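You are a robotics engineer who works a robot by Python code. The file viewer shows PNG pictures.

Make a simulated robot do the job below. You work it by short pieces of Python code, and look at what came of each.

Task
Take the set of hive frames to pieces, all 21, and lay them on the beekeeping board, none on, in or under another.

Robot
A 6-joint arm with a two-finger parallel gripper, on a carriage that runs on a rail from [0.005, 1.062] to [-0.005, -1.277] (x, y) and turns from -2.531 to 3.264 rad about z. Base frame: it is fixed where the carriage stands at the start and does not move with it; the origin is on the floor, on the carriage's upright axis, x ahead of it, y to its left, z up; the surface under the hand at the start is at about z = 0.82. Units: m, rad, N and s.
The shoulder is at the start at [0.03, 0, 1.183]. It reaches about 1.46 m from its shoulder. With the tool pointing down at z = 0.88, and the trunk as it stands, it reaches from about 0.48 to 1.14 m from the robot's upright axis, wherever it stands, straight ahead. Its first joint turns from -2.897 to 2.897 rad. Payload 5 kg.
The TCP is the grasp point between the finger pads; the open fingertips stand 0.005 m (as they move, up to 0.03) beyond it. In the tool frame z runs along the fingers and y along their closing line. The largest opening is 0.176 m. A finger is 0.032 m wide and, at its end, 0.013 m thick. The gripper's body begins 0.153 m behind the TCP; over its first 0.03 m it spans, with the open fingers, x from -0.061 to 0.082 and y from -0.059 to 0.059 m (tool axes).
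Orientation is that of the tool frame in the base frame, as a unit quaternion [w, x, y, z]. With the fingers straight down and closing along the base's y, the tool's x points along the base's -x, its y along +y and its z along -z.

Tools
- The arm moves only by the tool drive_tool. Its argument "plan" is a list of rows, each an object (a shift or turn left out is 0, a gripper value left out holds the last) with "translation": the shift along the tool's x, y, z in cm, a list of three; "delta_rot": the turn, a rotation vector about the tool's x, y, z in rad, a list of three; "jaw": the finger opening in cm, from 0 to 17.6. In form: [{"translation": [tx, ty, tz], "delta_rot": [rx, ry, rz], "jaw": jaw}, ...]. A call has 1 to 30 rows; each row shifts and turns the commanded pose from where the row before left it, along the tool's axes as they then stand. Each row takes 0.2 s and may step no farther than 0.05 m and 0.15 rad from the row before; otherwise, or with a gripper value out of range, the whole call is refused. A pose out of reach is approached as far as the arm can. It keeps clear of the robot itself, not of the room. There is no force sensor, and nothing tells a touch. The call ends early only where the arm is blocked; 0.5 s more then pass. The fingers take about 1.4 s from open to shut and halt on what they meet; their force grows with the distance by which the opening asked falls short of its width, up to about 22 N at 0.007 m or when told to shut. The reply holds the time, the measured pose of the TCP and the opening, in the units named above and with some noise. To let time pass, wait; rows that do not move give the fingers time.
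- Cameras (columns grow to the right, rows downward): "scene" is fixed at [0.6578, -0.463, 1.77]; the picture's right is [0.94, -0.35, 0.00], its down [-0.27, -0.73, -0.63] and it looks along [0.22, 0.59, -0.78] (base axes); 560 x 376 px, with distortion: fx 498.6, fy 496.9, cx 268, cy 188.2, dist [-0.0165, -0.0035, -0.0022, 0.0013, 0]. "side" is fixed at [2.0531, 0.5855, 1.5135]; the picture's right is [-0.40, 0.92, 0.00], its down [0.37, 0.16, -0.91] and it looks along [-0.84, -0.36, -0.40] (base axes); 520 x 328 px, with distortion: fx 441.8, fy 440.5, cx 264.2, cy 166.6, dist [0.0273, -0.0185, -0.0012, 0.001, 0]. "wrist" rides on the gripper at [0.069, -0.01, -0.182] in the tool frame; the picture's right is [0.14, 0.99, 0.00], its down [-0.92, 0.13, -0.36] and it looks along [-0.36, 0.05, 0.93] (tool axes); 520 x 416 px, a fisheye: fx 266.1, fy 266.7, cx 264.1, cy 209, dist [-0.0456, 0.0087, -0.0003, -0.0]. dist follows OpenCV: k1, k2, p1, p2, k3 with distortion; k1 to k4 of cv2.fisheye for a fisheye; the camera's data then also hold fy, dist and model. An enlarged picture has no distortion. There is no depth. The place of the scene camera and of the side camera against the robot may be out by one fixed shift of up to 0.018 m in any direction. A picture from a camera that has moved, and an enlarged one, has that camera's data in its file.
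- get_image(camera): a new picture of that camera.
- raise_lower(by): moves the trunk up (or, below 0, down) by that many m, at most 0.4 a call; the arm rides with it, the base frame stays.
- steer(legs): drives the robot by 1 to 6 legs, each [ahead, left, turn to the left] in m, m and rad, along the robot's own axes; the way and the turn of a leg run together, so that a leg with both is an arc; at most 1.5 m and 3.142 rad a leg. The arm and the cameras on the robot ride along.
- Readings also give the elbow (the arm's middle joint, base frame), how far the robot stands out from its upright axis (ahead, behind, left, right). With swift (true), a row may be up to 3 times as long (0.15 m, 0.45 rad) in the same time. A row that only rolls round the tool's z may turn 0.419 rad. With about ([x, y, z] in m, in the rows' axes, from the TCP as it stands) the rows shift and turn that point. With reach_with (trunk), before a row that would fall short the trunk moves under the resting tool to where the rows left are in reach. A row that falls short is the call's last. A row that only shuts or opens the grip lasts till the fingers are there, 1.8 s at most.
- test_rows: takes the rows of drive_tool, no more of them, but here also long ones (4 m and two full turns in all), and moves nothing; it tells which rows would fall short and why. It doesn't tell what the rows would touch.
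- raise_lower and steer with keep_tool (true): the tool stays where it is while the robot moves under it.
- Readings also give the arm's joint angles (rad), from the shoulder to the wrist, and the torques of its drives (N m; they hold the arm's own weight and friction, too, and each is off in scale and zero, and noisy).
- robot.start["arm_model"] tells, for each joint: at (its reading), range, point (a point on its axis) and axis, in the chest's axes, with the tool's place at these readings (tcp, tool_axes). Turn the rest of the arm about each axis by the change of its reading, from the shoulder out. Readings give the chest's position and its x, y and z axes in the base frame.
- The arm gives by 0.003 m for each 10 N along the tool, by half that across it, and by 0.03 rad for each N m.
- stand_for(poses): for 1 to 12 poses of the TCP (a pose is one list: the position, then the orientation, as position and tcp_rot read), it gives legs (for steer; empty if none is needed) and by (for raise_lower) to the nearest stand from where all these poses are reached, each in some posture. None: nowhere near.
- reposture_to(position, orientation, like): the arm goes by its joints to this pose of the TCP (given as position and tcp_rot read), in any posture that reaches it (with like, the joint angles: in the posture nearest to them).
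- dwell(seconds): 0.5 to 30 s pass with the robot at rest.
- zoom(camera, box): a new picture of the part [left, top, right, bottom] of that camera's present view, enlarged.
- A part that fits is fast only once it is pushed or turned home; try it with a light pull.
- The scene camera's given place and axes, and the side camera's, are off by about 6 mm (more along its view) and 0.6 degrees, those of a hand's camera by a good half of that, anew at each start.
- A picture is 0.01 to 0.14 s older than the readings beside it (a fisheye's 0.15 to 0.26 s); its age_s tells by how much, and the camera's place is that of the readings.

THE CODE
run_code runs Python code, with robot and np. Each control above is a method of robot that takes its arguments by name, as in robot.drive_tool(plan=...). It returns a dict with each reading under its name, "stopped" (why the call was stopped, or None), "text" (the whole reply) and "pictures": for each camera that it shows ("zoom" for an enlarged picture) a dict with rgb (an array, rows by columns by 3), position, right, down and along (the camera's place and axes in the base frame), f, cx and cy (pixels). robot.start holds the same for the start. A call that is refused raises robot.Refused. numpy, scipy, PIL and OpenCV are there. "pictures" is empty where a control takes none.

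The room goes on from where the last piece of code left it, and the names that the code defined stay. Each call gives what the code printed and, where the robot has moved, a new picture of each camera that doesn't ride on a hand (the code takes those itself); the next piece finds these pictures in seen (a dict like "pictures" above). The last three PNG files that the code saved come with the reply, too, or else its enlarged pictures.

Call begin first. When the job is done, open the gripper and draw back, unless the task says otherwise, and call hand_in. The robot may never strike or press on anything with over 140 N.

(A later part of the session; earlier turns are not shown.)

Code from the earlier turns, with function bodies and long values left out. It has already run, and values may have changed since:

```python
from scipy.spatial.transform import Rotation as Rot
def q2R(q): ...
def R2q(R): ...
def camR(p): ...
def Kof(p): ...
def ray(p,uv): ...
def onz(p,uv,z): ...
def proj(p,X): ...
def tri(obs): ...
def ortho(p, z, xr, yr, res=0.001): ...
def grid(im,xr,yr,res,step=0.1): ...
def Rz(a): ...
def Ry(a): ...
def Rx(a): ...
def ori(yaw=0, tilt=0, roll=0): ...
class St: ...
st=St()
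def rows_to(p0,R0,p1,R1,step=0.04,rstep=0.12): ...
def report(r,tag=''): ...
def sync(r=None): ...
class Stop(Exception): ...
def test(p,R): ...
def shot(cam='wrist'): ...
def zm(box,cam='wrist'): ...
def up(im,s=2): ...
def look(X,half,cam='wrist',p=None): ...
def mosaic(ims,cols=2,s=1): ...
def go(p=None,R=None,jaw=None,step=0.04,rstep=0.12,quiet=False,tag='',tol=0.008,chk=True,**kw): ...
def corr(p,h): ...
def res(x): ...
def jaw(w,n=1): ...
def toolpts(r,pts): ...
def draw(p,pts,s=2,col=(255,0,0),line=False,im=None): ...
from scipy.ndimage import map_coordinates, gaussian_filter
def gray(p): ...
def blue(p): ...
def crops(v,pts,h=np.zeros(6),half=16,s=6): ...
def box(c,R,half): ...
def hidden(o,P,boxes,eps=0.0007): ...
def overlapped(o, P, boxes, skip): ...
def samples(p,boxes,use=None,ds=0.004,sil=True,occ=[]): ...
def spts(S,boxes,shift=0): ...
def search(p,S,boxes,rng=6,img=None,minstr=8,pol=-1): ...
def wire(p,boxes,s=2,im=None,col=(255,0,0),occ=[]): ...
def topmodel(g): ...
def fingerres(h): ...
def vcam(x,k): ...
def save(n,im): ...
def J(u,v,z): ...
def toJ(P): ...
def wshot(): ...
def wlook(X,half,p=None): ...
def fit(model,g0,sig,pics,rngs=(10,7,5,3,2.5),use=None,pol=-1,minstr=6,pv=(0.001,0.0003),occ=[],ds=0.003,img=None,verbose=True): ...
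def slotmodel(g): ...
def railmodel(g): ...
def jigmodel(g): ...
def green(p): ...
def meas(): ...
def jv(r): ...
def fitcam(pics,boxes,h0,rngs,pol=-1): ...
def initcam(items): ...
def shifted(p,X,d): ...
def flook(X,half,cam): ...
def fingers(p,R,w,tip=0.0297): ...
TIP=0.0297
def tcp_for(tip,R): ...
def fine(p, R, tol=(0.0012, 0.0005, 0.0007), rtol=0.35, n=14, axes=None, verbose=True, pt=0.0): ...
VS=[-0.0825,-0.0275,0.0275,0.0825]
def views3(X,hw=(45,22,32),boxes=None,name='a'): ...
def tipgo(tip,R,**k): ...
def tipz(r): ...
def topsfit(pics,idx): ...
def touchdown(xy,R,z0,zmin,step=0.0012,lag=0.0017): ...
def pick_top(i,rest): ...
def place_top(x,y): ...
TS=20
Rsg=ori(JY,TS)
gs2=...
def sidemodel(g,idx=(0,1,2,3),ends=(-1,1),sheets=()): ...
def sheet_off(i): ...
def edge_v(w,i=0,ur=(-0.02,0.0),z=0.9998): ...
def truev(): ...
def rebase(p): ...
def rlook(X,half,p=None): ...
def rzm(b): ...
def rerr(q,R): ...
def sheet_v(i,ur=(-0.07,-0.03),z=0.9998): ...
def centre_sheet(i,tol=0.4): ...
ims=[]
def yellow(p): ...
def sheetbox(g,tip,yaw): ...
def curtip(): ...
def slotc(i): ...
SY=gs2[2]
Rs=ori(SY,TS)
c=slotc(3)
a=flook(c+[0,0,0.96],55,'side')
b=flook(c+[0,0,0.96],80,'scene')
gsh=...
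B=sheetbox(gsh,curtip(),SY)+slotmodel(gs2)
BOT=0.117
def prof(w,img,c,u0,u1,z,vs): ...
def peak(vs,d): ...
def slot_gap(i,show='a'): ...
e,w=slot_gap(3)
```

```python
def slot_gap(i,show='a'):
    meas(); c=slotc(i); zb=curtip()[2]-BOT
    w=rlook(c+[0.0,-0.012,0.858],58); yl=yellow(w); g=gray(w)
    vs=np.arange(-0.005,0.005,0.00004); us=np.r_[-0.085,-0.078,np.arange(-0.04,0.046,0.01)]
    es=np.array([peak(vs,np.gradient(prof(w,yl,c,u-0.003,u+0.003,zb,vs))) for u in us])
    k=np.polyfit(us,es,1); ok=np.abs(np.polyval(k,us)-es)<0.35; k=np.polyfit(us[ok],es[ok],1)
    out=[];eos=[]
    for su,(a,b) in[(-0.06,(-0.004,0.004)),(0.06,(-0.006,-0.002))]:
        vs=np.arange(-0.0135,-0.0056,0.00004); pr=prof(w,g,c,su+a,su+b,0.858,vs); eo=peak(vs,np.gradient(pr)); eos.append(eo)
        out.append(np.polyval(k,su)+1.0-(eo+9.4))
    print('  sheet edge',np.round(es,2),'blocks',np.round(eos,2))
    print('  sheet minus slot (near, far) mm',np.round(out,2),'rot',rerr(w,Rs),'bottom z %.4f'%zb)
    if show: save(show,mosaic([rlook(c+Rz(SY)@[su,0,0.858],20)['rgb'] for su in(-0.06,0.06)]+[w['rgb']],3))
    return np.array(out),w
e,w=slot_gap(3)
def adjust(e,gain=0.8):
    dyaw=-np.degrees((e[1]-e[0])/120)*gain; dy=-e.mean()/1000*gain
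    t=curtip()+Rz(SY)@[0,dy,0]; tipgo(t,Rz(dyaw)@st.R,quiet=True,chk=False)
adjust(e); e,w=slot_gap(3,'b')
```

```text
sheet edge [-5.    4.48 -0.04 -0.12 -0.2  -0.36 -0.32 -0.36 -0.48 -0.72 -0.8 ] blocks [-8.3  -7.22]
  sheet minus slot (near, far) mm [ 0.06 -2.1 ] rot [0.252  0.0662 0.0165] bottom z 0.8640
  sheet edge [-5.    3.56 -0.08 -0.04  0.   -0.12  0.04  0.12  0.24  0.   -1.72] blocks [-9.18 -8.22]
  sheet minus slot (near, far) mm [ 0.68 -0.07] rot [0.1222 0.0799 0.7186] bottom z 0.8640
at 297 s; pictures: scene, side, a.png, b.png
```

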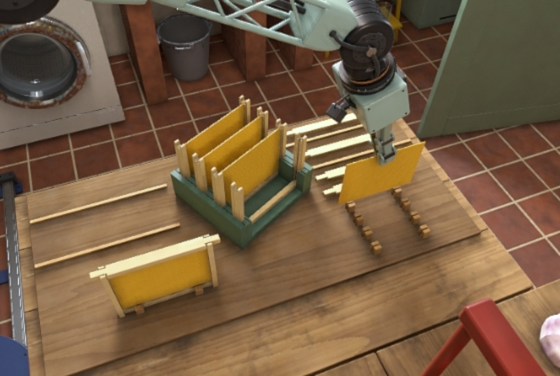

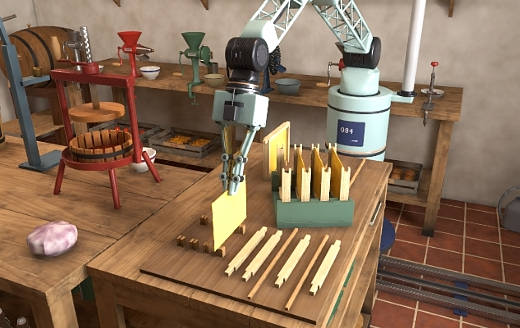

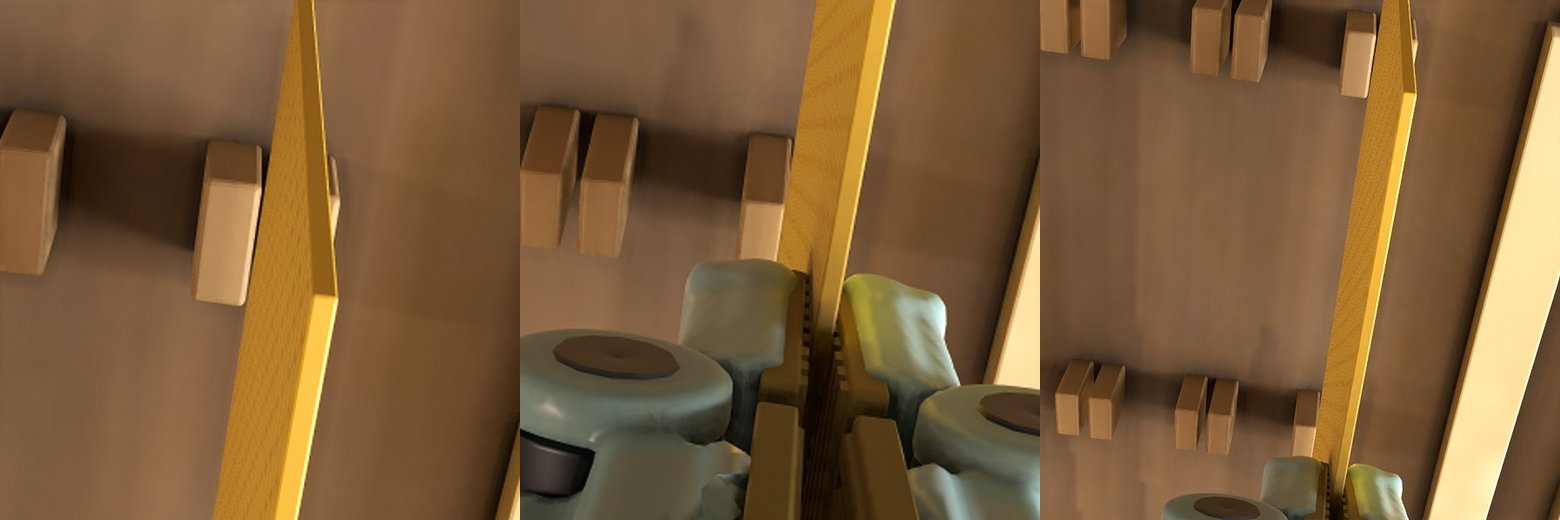

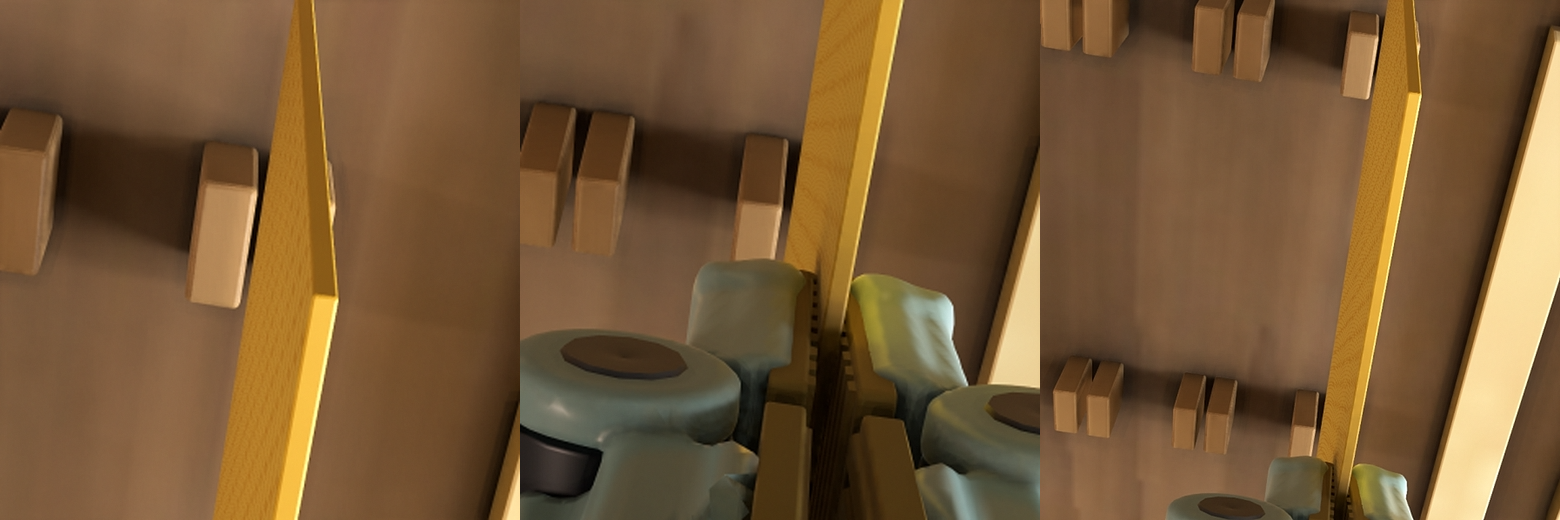

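```python
def slot_gap(i,show='a'):
    meas(); c=slotc(i); zb=curtip()[2]-BOT; p=shot(); out=[];ims=[];txt=''
    for su,(a,b) in[(-0.06,(-0.005,0.003)),(0.06,(-0.006,-0.002))]:
        w=rlook(c+Rz(SY)@[su,0,0.858],20,p); yl=yellow(w); bl=blue(w); ims.append(w['rgb'])
        vs=np.arange(-0.006,0.006,0.00003)
        es=peak(vs,np.gradient(prof(w,yl,c,su-0.024,su-0.016,zb,vs)))
        vs=np.arange(-0.016,0.005,0.00003); pr=prof(w,bl,c,su+a,su+b,0.858,vs)
        top=np.percentile(pr[(vs>-0.012)&(vs<-0.001)],75); thr=0.5*(top+np.percentile(pr,10))
        j=np.argmin(np.abs(vs+0.0055)); 
        hi=np.where(pr>thr)[0]; 
        seg=np.split(hi,np.where(np.diff(hi)>1)[0]+1); seg=max(seg,key=len)
        lo,hi=vs[seg[0]]*1000,vs[seg[-1]]*1000
        inner=hi if es-hi>0.35 else lo+7.6
        txt+=' | block %.2f..%.2f sheet %.2f'%(lo,hi,es); out.append(es-inner-0.7)
    print(' ',txt,'-> off',np.round(out,2),'rot',np.round(rerr(w,Rs),2),'zb %.4f'%zb)
    if show: save(show,mosaic(ims,2))
    return np.array(out),w
for k in range(6):
    e,w=slot_gap(3)
    if np.abs(e).max()<0.33 or np.abs(e).max()>3: break
    adjust(e,0.7)
```

```text
| block -8.29..-0.97 sheet -0.39 | block -8.32..-0.94 sheet 0.03 -> off [-0.12  0.27] rot [0.12 0.08 0.72] zb 0.8640
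at 297 s; pictures: scene, side, a.png
```

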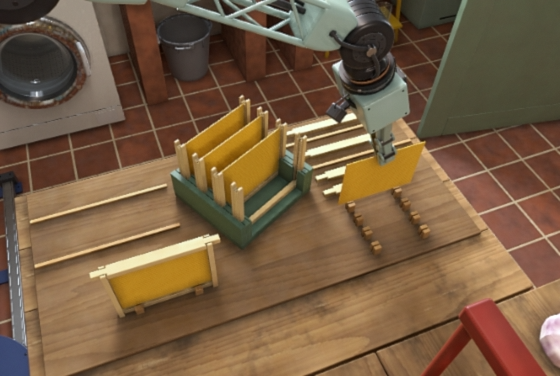

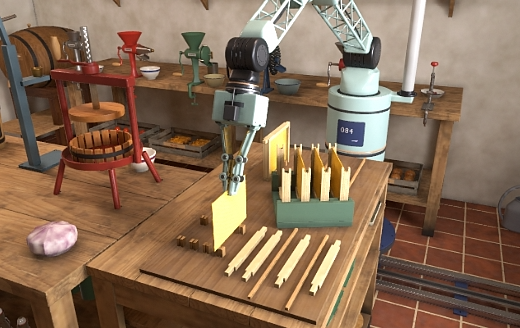

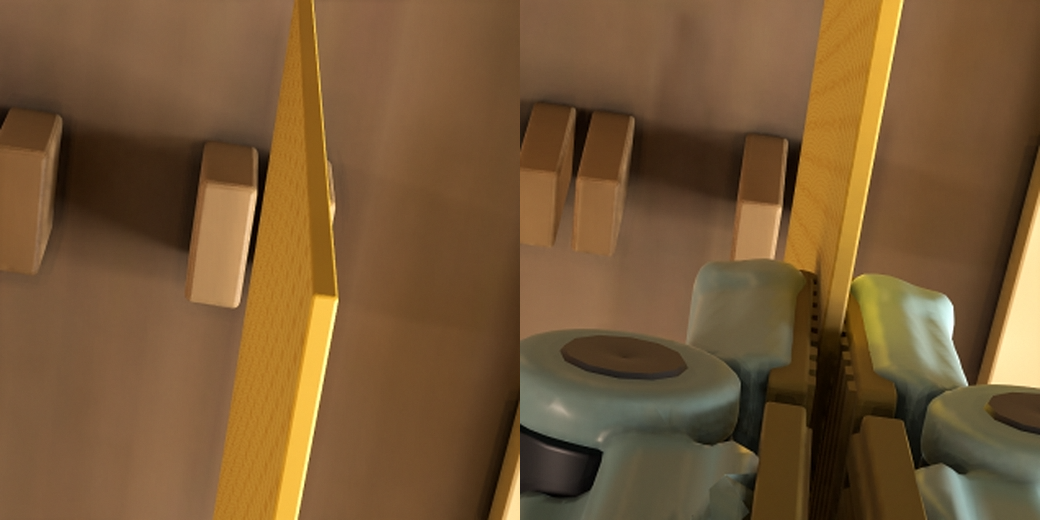

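```python
def down(dz,n,tq0=None):
    for k in range(n):
        go(st.p-[0,0,dz],quiet=True,chk=False,step=0.002); p,R,r=meas()
        print('  zb cmd %.4f lag %.1f'%(curtip()[2]-BOT,(p[2]-st.p[2])*1000),r['joint torques'],r['tcp_rot'])
down(0.002,4)
e,w=slot_gap(3)
_=views3(slotc(3)+[0,0,0.86],hw=(60,28,45),name='b')
```

```text
zb cmd 0.8620 lag -2.5 [-0.42, -69.26, -0.51, -25.29, 0.09, -1.88, 0.18] [0.173, -0.002, 0.985, 0.001]
  zb cmd 0.8600 lag -2.0 [-1.46, -67.81, 0.58, -24.23, 0.01, -1.76, 0.41] [0.173, -0.002, 0.985, 0.001]
  zb cmd 0.8580 lag -2.4 [-0.08, -67.39, 0.17, -26.17, 0.21, -1.76, 0.31] [0.173, -0.002, 0.985, 0.001]
  zb cmd 0.8560 lag -2.5 [-1.43, -67.55, 0.92, -24.79, 0.11, -2.02, 0.18] [0.173, -0.002, 0.985, 0.001]
   | block -10.81..-3.37 sheet -0.60 | block -16.00..-9.40 sheet -0.18 -> off [2.07 8.52] rot [0.04 0.04 0.71] zb 0.8560
at 303 s; pictures: scene, side, a.png, b.png
```

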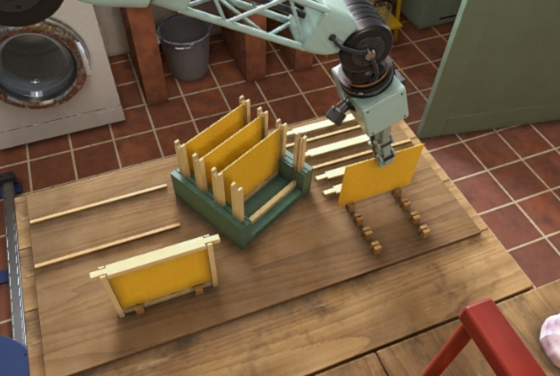

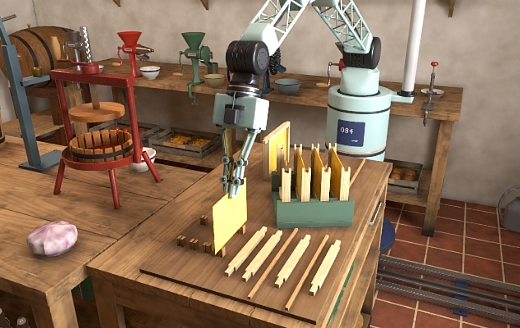

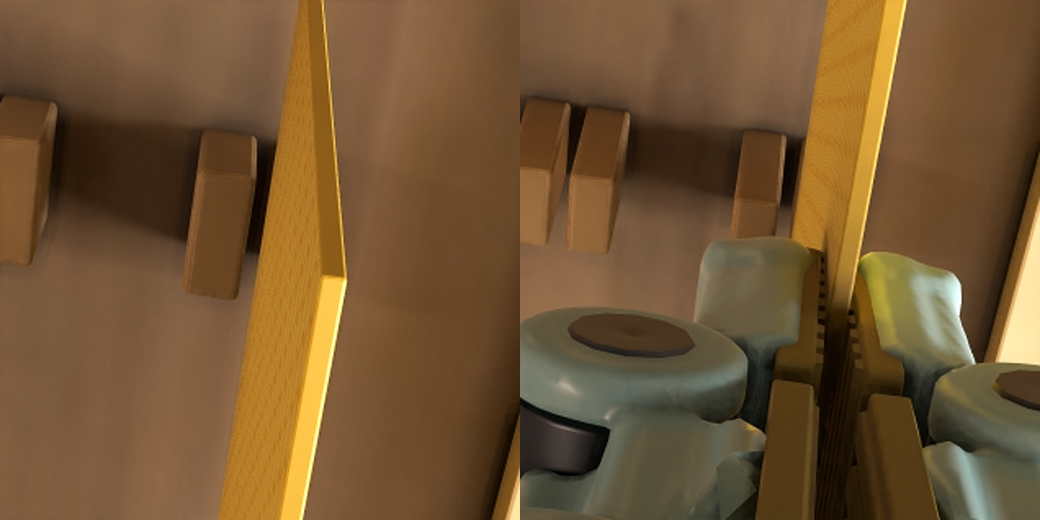

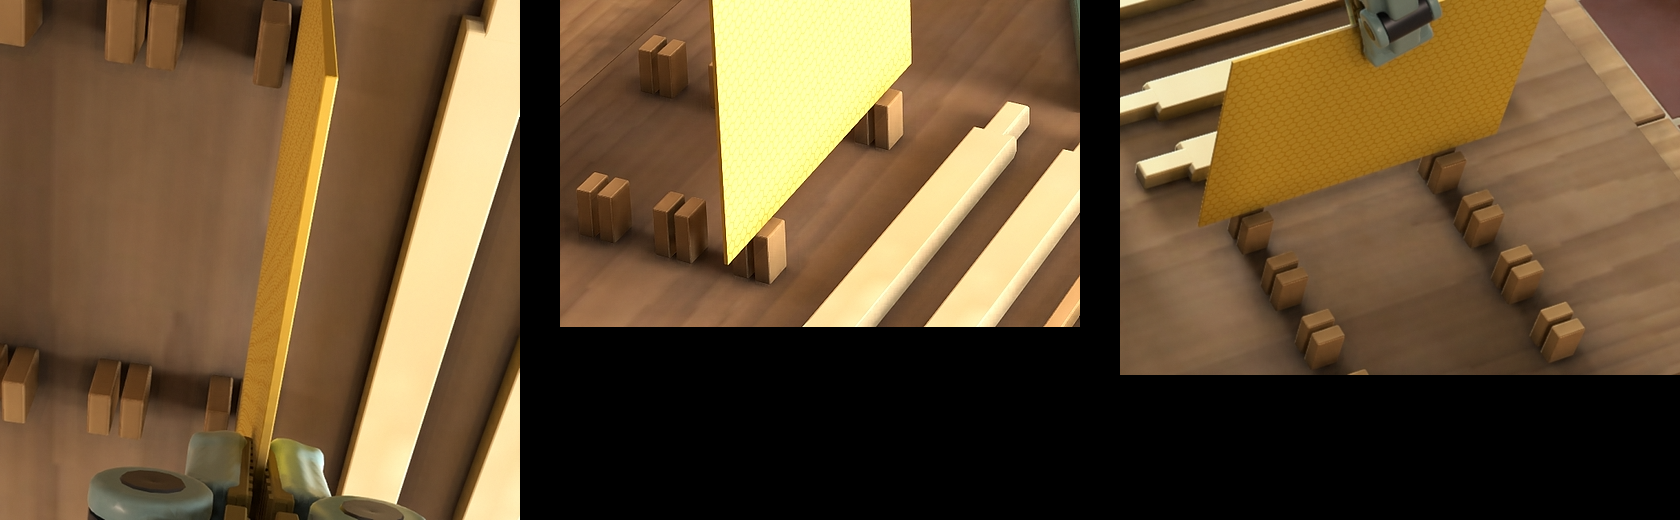

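```python
p,R,r=meas(); report(r); print(r['text'])
c=slotc(3)
ims=[flook(c+[0.06,0,0.858],12,'side'),flook(c+[-0.06,0,0.858],12,'side'),flook(c+[0.06,0,0.858],16,'scene'),flook(c+[-0.06,0,0.858],16,'scene')]
save('a',mosaic([q['rgb'] for q in ims],2,1.5))
a=flook(c+[0,0,0.92],50,'side'); b=flook(c+[0,0,0.92],70,'scene')
print(fit(lambda g:sheetbox(g,curtip(),SY),[0,0,0.184,0.0228,-0.117],[.002,.002,.001,.002,.005],[a,b],img=yellow,rngs=(10,6,4,3),minstr=4))
```

```text
t=303.2 p [1.1519 0.1017 0.9985] err mm [ 1.  -0.3 -2.4] rot err deg [0.07 0.08 0.1 ] w 0.0019 
time: 303.2
position: [1.1519, 0.1017, 0.9985]
tcp_rot: [0.173, -0.002, 0.985, 0.001]
width: 0.0019
joint angles: [0.087, 1.011, 0.0, 1.045, 0.049, 0.742, -0.119]
joint torques: [-1.69, -69.06, 0.01, -24.83, 0.1, -1.9, 0.17]
elbow: [0.6039, 0.1377, 1.4896]
trunk travel left (down, up): [-0.15, 0.2]
robot x, y, heading: [0.0002, 0.1871, -0.0]
stands out: [1.175, 0.247, 1.105, 1.696]
chest position: [0.0007, 0.1879, 1.1836]
chest axes: [[1.0, 0.0006, 0.0], [-0.0006, 1.0, 0.0], [0.0, 0.0, 1.0]]
fit [ 0.0033  0.0004  0.184   0.0208 -0.1184] n [189, 172] rms 0.51
[ 0.0033  0.0004  0.184   0.0208 -0.1184]
at 303 s; pictures: scene, side, a.png
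```

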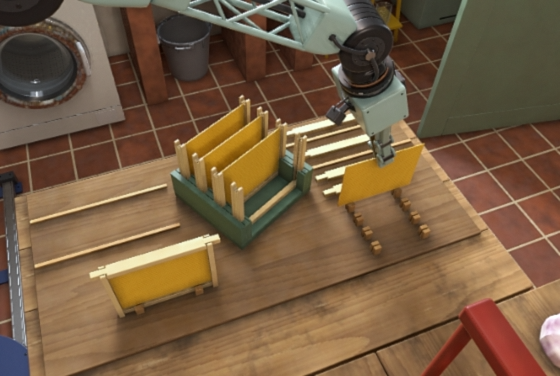

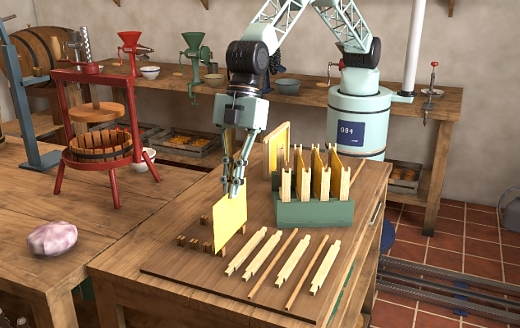

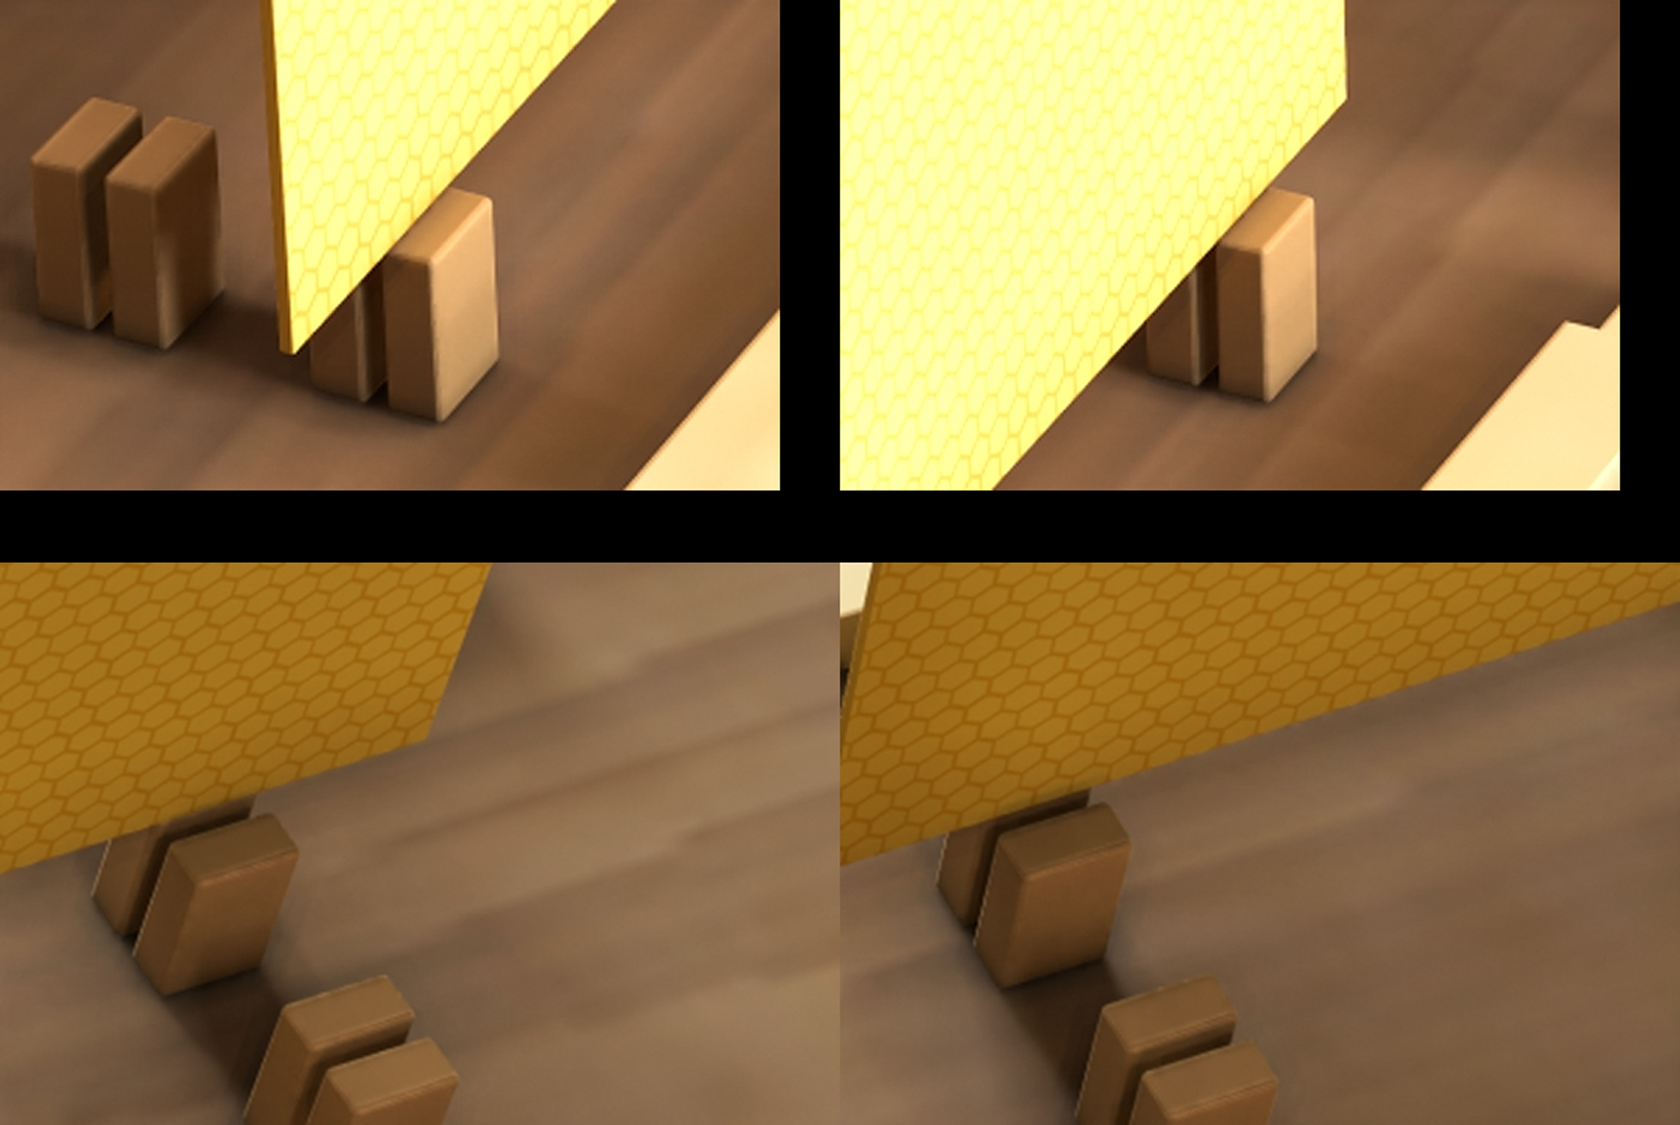

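```python
def slot_gap(i,show='a'):
    meas(); c=slotc(i); zb=curtip()[2]-BOT; p=shot(); out=[];ims=[];txt=''
    for su,(a,b),(s0,s1) in[(-0.06,(-0.007,0.0),(0.014,0.022)),(0.06,(-0.008,-0.003),(-0.024,-0.016))]:
        w=rlook(c+Rz(SY)@[su,0,0.858],20,p); A=w['rgb'].astype(float); yl=gaussian_filter(A[...,0]+A[...,1]-2*A[...,2],0.7); g=gray(w)
        vs=np.arange(-0.007,0.007,0.00003)
        es=peak(vs,np.gradient(prof(w,yl,c,su+s0,su+s1,zb,vs)))
        vs=np.arange(-0.016,0.005,0.00003); pr=prof(w,g,c,su+a,su+b,0.858,vs); d=np.gradient(np.log(pr+10))
        m=(vs*1000>es-5.5)&(vs*1000<es); hi=peak(vs[m],-d[m]); strength=-gaussian_filter(d[m],2).min()/0.03
        m=(vs*1000>es-13.5)&(vs*1000<es-4); lo=peak(vs[m],d[m])
        inner=hi if (strength>0.35 and abs(hi-lo-7.8)<1.0) else lo+7.8
        txt+=' | block %.2f..%.2f (%.1f) sheet %.2f'%(lo,hi,strength,es); out.append(es-inner-0.75)
        im=draw(w,[c+Rz(SY)@[su-0.003,v/1000,0.858] for v in (lo,hi,es)],1); ims.append(im)
    print(' ',txt,'-> off',np.round(out,2),'rot',np.round(rerr(w,Rs),2),'zb %.4f'%zb)
    if show: save(show,mosaic(ims,2))
    return np.array(out),w
e,w=slot_gap(3)
go(st.p+[0,-0.0012,0],quiet=True,chk=False)
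e,w=slot_gap(3,'b')
```

```text
| block -10.78..-2.50 (3.2) sheet -0.37 | block -10.75..-3.28 (0.4) sheet 0.08 -> off [1.38 2.61] rot [0.04 0.04 0.7 ] zb 0.8560
   | block -10.84..-2.50 (3.1) sheet -1.39 | block -10.93..-3.43 (0.5) sheet -1.06 -> off [0.36 1.62] rot [0.09 0.07 0.65] zb 0.8560
at 305 s; pictures: scene, side, a.png, b.png
```

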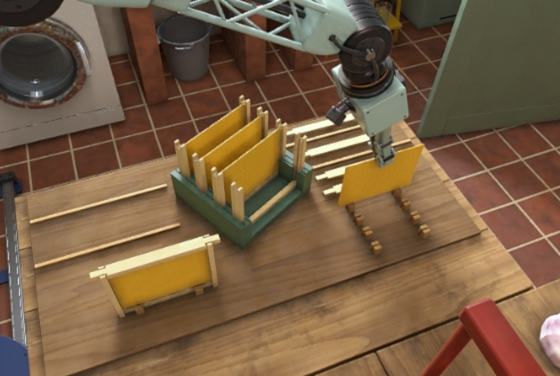

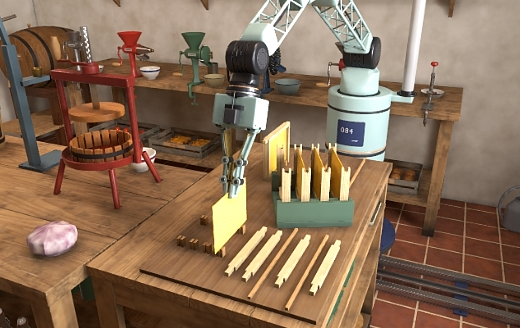

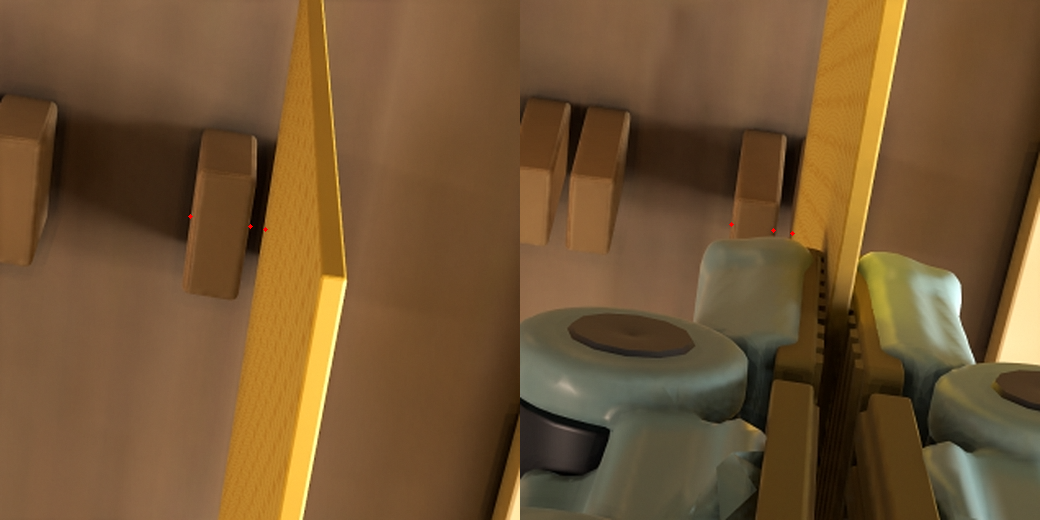

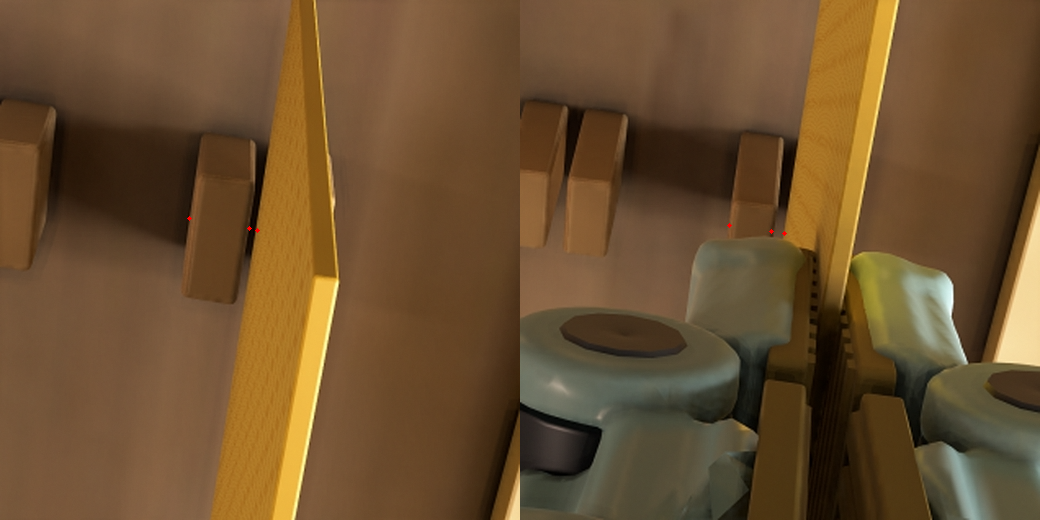

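```python
def slot_gap(i,show='a'):
    meas(); c=slotc(i); zb=curtip()[2]-BOT; p=shot(); out=[];ims=[];txt=''
    for su,(a,b),(s0,s1) in[(-0.06,(-0.011,-0.006),(-0.011,-0.006)),(0.06,(-0.017,-0.010),(-0.017,-0.010))]:
        w=rlook(c+Rz(SY)@[su,0,0.858],20,p); A=w['rgb'].astype(float)
        yl=gaussian_filter(A[...,0]+A[...,1]-2*A[...,2],0.7); g=gray(w)
        vs=np.arange(-0.007,0.007,0.00003)
        py=prof(w,yl,c,su+s0,su+s1,0.858,vs); hiy=np.percentile(py,97); thr=0.7*hiy
        j=np.where(py>thr)[0][0]; m=np.abs(vs-vs[j])<0.0007; es=peak(vs[m],np.gradient(py)[m])
        vs=np.arange(-0.018,0.005,0.00003); pr=prof(w,g,c,su+a,su+b,0.858,vs); d=np.gradient(pr)
        m=(vs*1000>es-5.5)&(vs*1000<es); hi=peak(vs[m],-d[m]); strength=-gaussian_filter(d[m],2).min()/0.03
        m=(vs*1000>es-13.5)&(vs*1000<es-4); lo=peak(vs[m],d[m])
        good=(strength>25 and abs(hi-lo-7.7)<0.9)
        inner=hi if good else lo+7.7
        txt+=' | block %.2f..%.2f (%.0f%s) sheet %.2f'%(lo,hi,strength,'' if good else '?',es); out.append(es-inner-0.75)
        im=draw(w,[c+Rz(SY)@[su+(a+b)/2,v/1000,0.858] for v in (lo,hi,es)],1); ims.append(im)
    print(' ',txt,'-> off',np.round(out,2),'rot',np.round(rerr(w,Rs),2),'zb %.4f'%zb)
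    if show: save(show,mosaic(ims,2))
    return np.array(out),w
def servo(i,tol=0.35,n=8,show='b'):
    for k in range(n):
        e,w=slot_gap(i,show)
        if np.abs(e).max()<tol: return True
        if np.abs(e).max()>4: raise Stop('slot offset large')
        adjust(e,0.7)
    return False
servo(3)
```

```text
| block -10.86..-2.79 (88) sheet -1.66 | block -11.10..-3.18 (176) sheet -1.12 -> off [0.38 1.31] rot [0.09 0.07 0.65] zb 0.8560
   | block -9.84..-1.80 (96) sheet -1.42 | block -9.96..-2.13 (116) sheet -1.69 -> off [-0.37 -0.31] rot [0.22 0.02 0.23] zb 0.8560
   | block -9.63..-1.53 (113) sheet -1.09 | block -9.75..-1.83 (162) sheet -1.39 -> off [-0.31 -0.31] rot [0.23 0.04 0.22] zb 0.8560
at 307 s; pictures: scene, side, b.png
```

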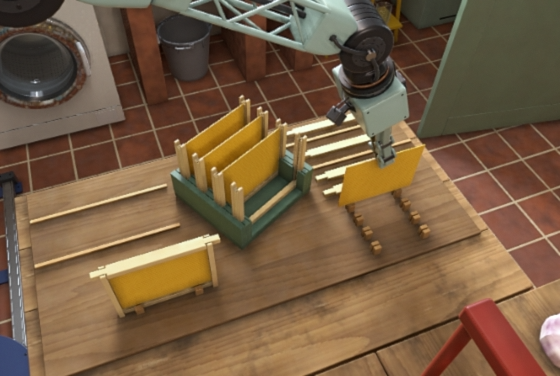

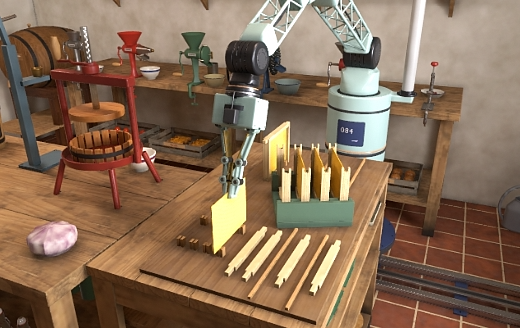

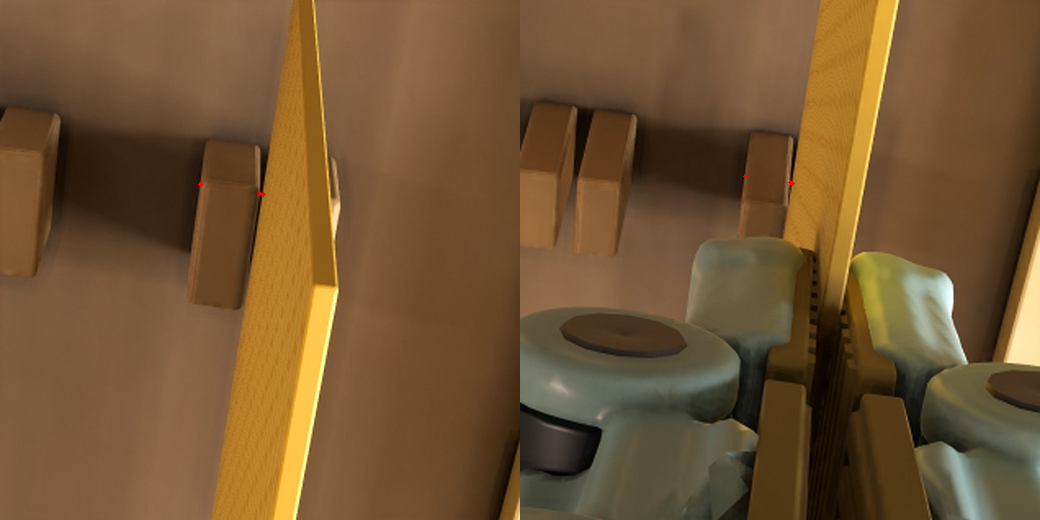

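```python
for k in range(3):
    down(0.0017,1); e,w=slot_gap(3)
c=slotc(3)
ims=[flook(c+[0.06,0,0.858],12,'side'),flook(c+[-0.06,0,0.858],12,'side'),flook(c+[0.06,0,0.858],16,'scene'),flook(c+[-0.06,0,0.858],16,'scene')]
save('b',mosaic([q['rgb'] for q in ims],2,1))
```

```text
zb cmd 0.8543 lag -1.9 [0.22, -68.72, -0.85, -24.9, 0.1, -1.85, 0.22] [0.173, 0.003, 0.985, 0.002]
   | block -8.97..-1.08 (72) sheet -0.67 | block -9.12..-1.23 (144) sheet -0.76 -> off [-0.34 -0.28] rot [0.2  0.05 0.18] zb 0.8543
  zb cmd 0.8526 lag -1.0 [-0.75, -68.38, -0.01, -24.78, 0.1, -1.71, 0.37] [0.173, 0.003, 0.985, 0.001]
   | block -9.06..-1.23 (63) sheet -0.79 | block -9.09..-1.23 (112) sheet -0.79 -> off [-0.31 -0.31] rot [0.19 0.06 0.25] zb 0.8526
  zb cmd 0.8509 lag -1.7 [-0.93, -67.27, 0.26, -25.15, 0.22, -1.95, 0.1] [0.173, 0.003, 0.985, 0.001]
   | block -9.45..-1.50 (26) sheet -1.00 | block -9.57..-1.74 (81) sheet -1.30 -> off [-0.25 -0.31] rot [0.2  0.03 0.22] zb 0.8509
at 311 s; pictures: scene, side, a.png, b.png
```

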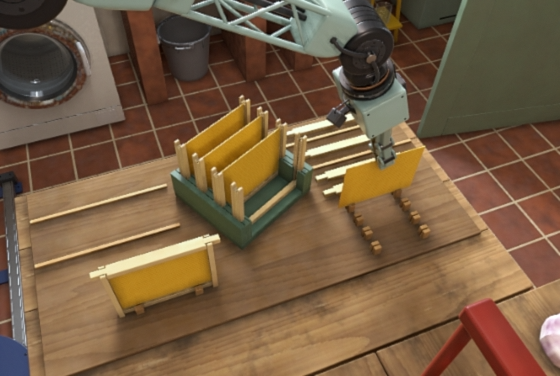

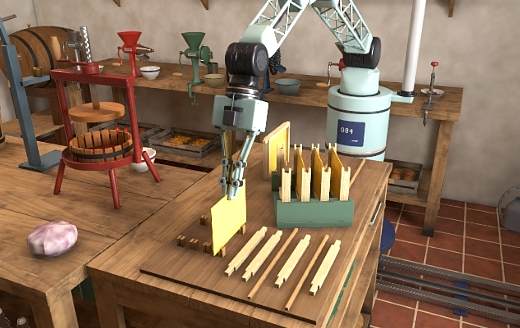

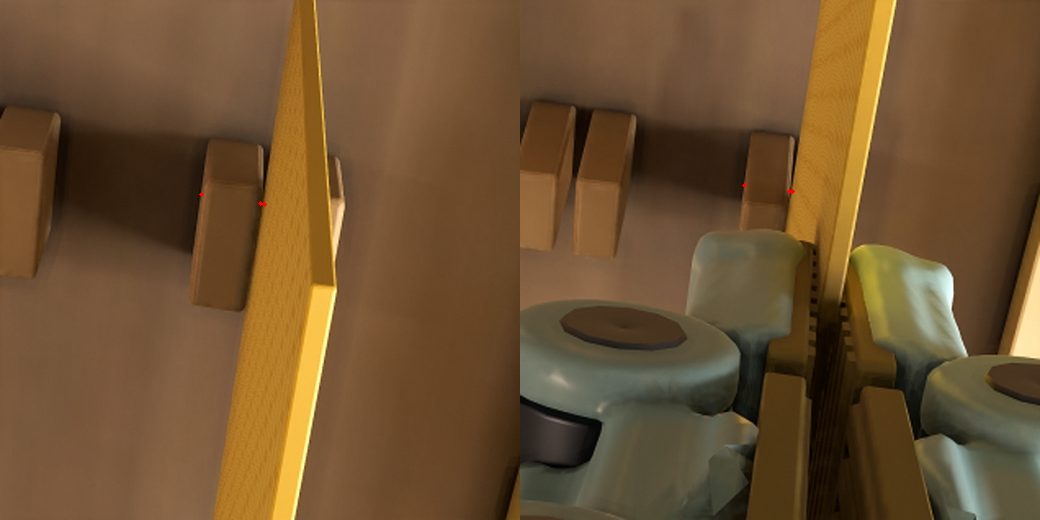

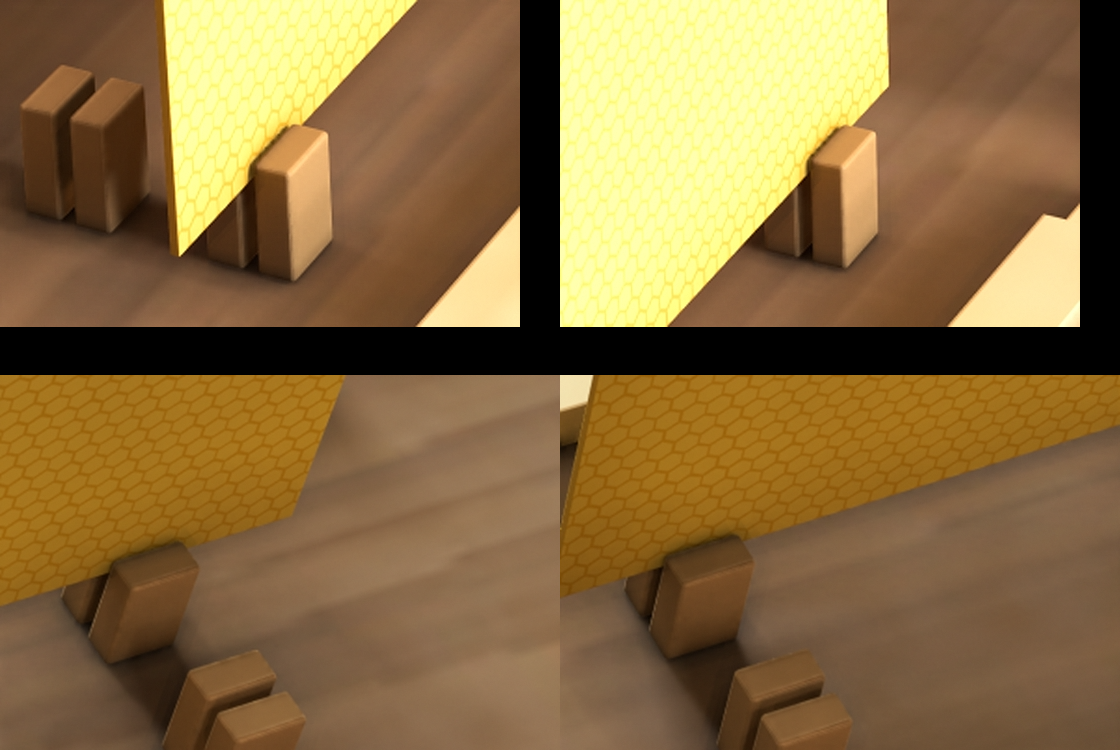

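```python
def seat(zmin=0.827):
    base=[]
    while curtip()[2]-BOT>zmin:
        zb=curtip()[2]-BOT; dz=0.003 if zb>0.8385 else 0.0012
        go(st.p-[0,0,dz],quiet=True,chk=False,step=0.002); p,R,r=meas()
        tq=np.mean([meas()[2]['joint torques'][1],r['joint torques'][1]])
        print('  zb %.4f lag %.1f tq %.1f'%(curtip()[2]-BOT,(p[2]-st.p[2])*1000,tq),r['joint torques'][3:6])
        if len(base)>=2 and tq-np.median(base)>3.0: return True
        base.append(tq)
    return False
print(seat())
ims=[flook(c+[0.06,0,0.848],12,'side'),flook(c+[-0.06,0,0.848],12,'side'),flook(c+[0.06,0,0.848],16,'scene'),flook(c+[-0.06,0,0.848],16,'scene')]
save('b',mosaic([q['rgb'] for q in ims],2,1))
```

```text
zb 0.8479 lag -1.0 tq -68.6 [-25.02, 0.21, -2.07]
  zb 0.8449 lag -3.1 tq -68.3 [-25.67, 0.15, -1.77]
  zb 0.8419 lag -2.1 tq -68.3 [-24.55, 0.09, -1.7]
  zb 0.8389 lag -1.2 tq -68.5 [-24.24, 0.12, -1.83]
  zb 0.8359 lag -1.5 tq -67.9 [-25.18, 0.2, -1.76]
  zb 0.8347 lag -2.0 tq -68.2 [-24.57, 0.25, -1.77]
  zb 0.8335 lag -2.3 tq -69.3 [-24.77, 0.12, -1.81]
  zb 0.8323 lag -0.3 tq -69.1 [-24.42, 0.13, -1.72]
  zb 0.8311 lag 0.2 tq -68.8 [-23.69, 0.13, -1.85]
  zb 0.8299 lag -2.1 tq -68.9 [-24.21, 0.21, -2.04]
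  zb 0.8287 lag -1.0 tq -65.7 [-21.86, 0.26, -1.42]
  zb 0.8275 lag 0.2 tq -64.2 [-20.67, -0.05, -0.73]
True
at 330 s; pictures: scene, side, b.png
```

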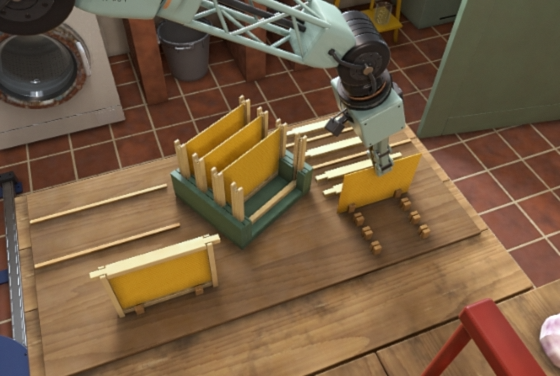

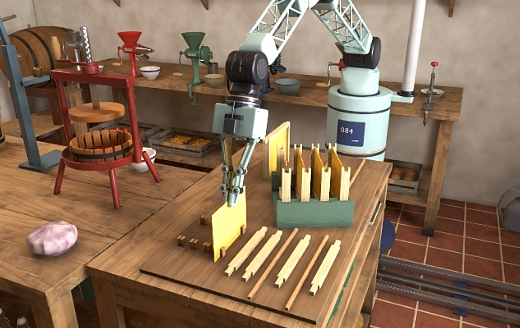

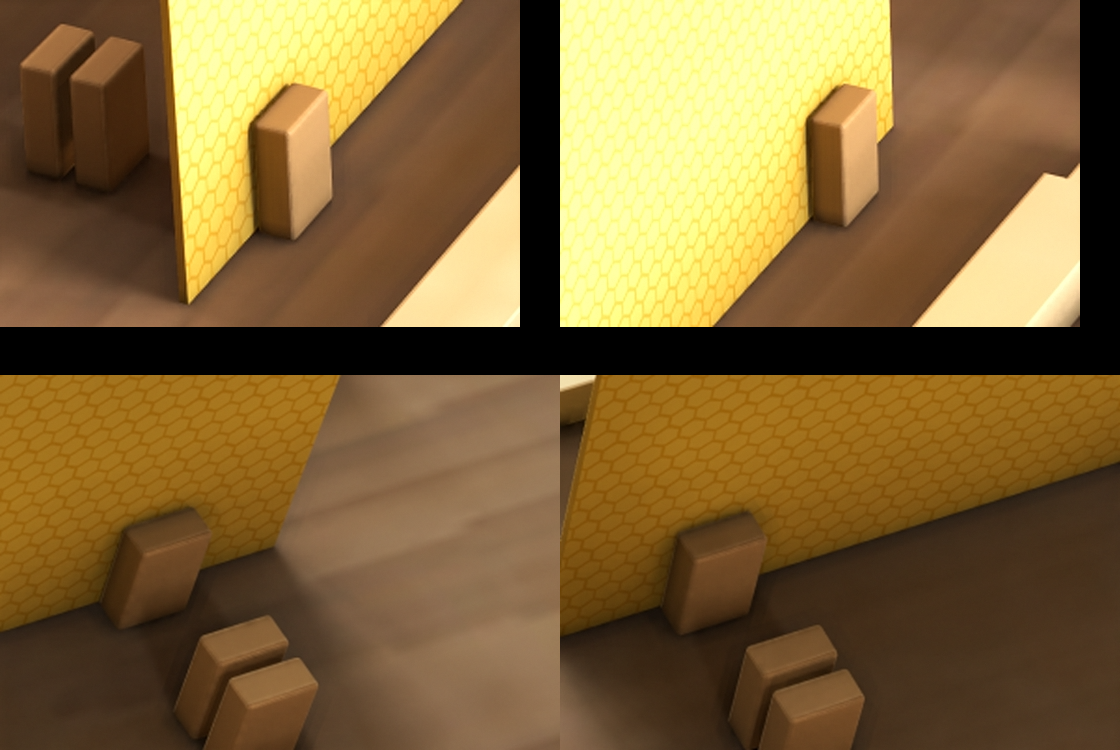

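```python
go(st.p+[0,0,0.0012],quiet=True,chk=False)
jaw(1.2); meas()
go(st.p+[0,0,0.04],step=0.006); robot.dwell(seconds=1.0)
_=views3(slotc(3)+[0,0,0.92],hw=(90,50,70),name='a')
tipgo([1.14,0.1,1.06],Rs,step=0.025)
tipgo(J(0,VS[1],1.06),Rsg,step=0.025)
```

```text
t=333.6 p [1.1518 0.0992 1.0124] err mm [ 0.9 -1.3 -1.2] rot err deg [ 0.19  0.19 -0.24] w 0.0119 
 t=335.9 p [1.1307 0.0995 1.0865] err mm [ 0.9 -0.6 -1.4] rot err deg [ 0.29  0.08 -0.31] w 0.0119 
 t=338.5 p [0.8926 0.2032 1.0855] err mm [ 0.1  0.3 -2.4] rot err deg [ 0.21 -0.38 -0.41] w 0.0119
at 338 s; pictures: scene, side, a.png
```

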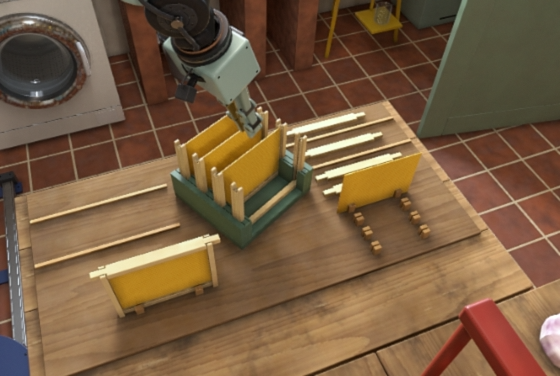

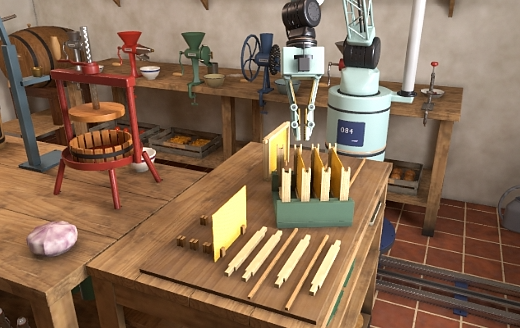

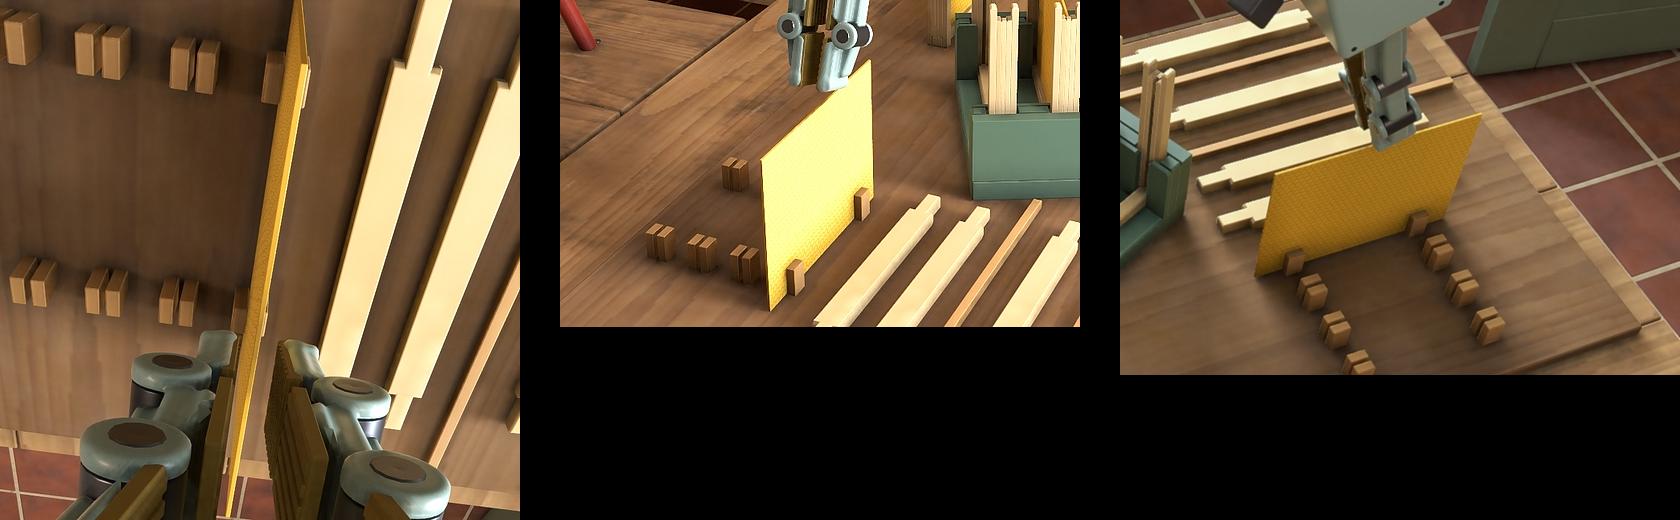

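```python
def orient(R,tol=0.2,n=5):
    for k in range(n):
        meas(); q=rebase(shot()); e=Rot.from_matrix(R@q['Rt'].T).as_rotvec()
        if np.degrees(np.linalg.norm(e))<tol: break
        p=st.p.copy(); go(p,Rot.from_rotvec(e*0.8).as_matrix()@st.R,quiet=True,chk=False); st.R=R.copy()
    print('  orient',k,np.round(-np.degrees(e),2))
def pick_sheet(i):
    jaw(2.0)
    tipgo(J(0,VS[i]+0.001,1.02),Rsg,step=0.01); orient(Rsg)
    v,w=sheet_v(i); print('  sheet v',v)
    if abs(v)>3.5: raise Stop('sheet?')
    tipgo(J(0,VS[i]+v/1000,0.980),Rsg,step=0.006)
    centre_sheet(i)
    jaw(0); p,R,r=meas(); print('  grip',r['width'])
    if not 0.001<r['width']<0.003: raise Stop('grip')
    go(st.p+[0,0,0.015],step=0.0025); ims=[]
    for k in range(3):
        r=go(st.p+[0,0,0.052],step=0.004); ims.append(flook(J(0,VS[i],1.0),50,'side')['rgb'])
    save('a',mosaic(ims,3))
def hover_slot(k):
    c=slotc(k)
    tipgo([1.08,c[1]-0.01,1.151],Rs,step=0.02)
    tipgo(c+[-0.002,-0.004,1.10],Rs,step=0.015)
    tipgo(c+[-0.002,0.0005,0.870+BOT],Rs,step=0.008)
    tipgo(c+[-0.002,0.0005,0.862+BOT],Rs,step=0.002)
BOT=0.120
pick_sheet(1)
hover_slot(2)
e,w=slot_gap(2,'b')
```

```text
t=340.4 p [0.8926 0.2019 1.0459] err mm [ 0.6 -1.9 -2. ] rot err deg [ 0.28 -0.25 -0.28] w 0.02 
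  orient 4 [-0.24 -0.01 -0.3 ]
  sheet v 1.7499999999999596
 t=347.4 p [0.8946 0.2043 1.0071] err mm [ 2.9 -0.2 -0.8] rot err deg [-0.11  0.6   0.15] w 0.02 
  sheet rel 0.70 [-0.1459  0.4109  0.1223]
  sheet rel -0.04 [-0.104   0.4281  0.1245]
  grip 0.0024
 t=351.4 p [0.893  0.2044 1.0218] err mm [ 1.5 -0.5 -1.1] rot err deg [-0.11  0.49  0.26] w 0.0024 
 t=354.8 p [0.8922 0.2064 1.0732] err mm [ 0.7  1.5 -1.7] rot err deg [-0.1   0.47  0.28] w 0.0024 
 t=358.0 p [0.8919 0.204  1.1265] err mm [ 0.4 -0.9 -0.4] rot err deg [-0.11  0.49  0.26] w 0.0024 
 t=361.2 p [0.8935 0.2049 1.1793] err mm [ 2.  -0.   0.4] rot err deg [-0.11  0.49  0.26] w 0.0024 
 t=364.2 p [1.0732 0.0496 1.1785] err mm [ 3.4 -1.8 -0.4] rot err deg [0.12 0.08 0.  ] w 0.0024 
 t=366.1 p [1.1517 0.0575 1.1279] err mm [ 3.3  0.1 -0. ] rot err deg [-0.01  0.3   0.1 ] w 0.0024 
 t=369.2 p [1.1505 0.0635 1.0155] err mm [ 2.1  1.6 -2.4] rot err deg [0.1  0.19 0.12] w 0.0024 
 t=370.5 p [1.1497 0.0631 1.0096] err mm [ 1.3  1.2 -0.3] rot err deg [0.1  0.3  0.12] w 0.0024 
   | block -11.28..-3.33 (82) sheet 0.47 | block -11.31..-3.48 (64) sheet -0.22 -> off [3.05 2.51] rot [0.15 0.34 0.03] zb 0.8620
at 371 s; pictures: scene, side, a.png, b.png
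```

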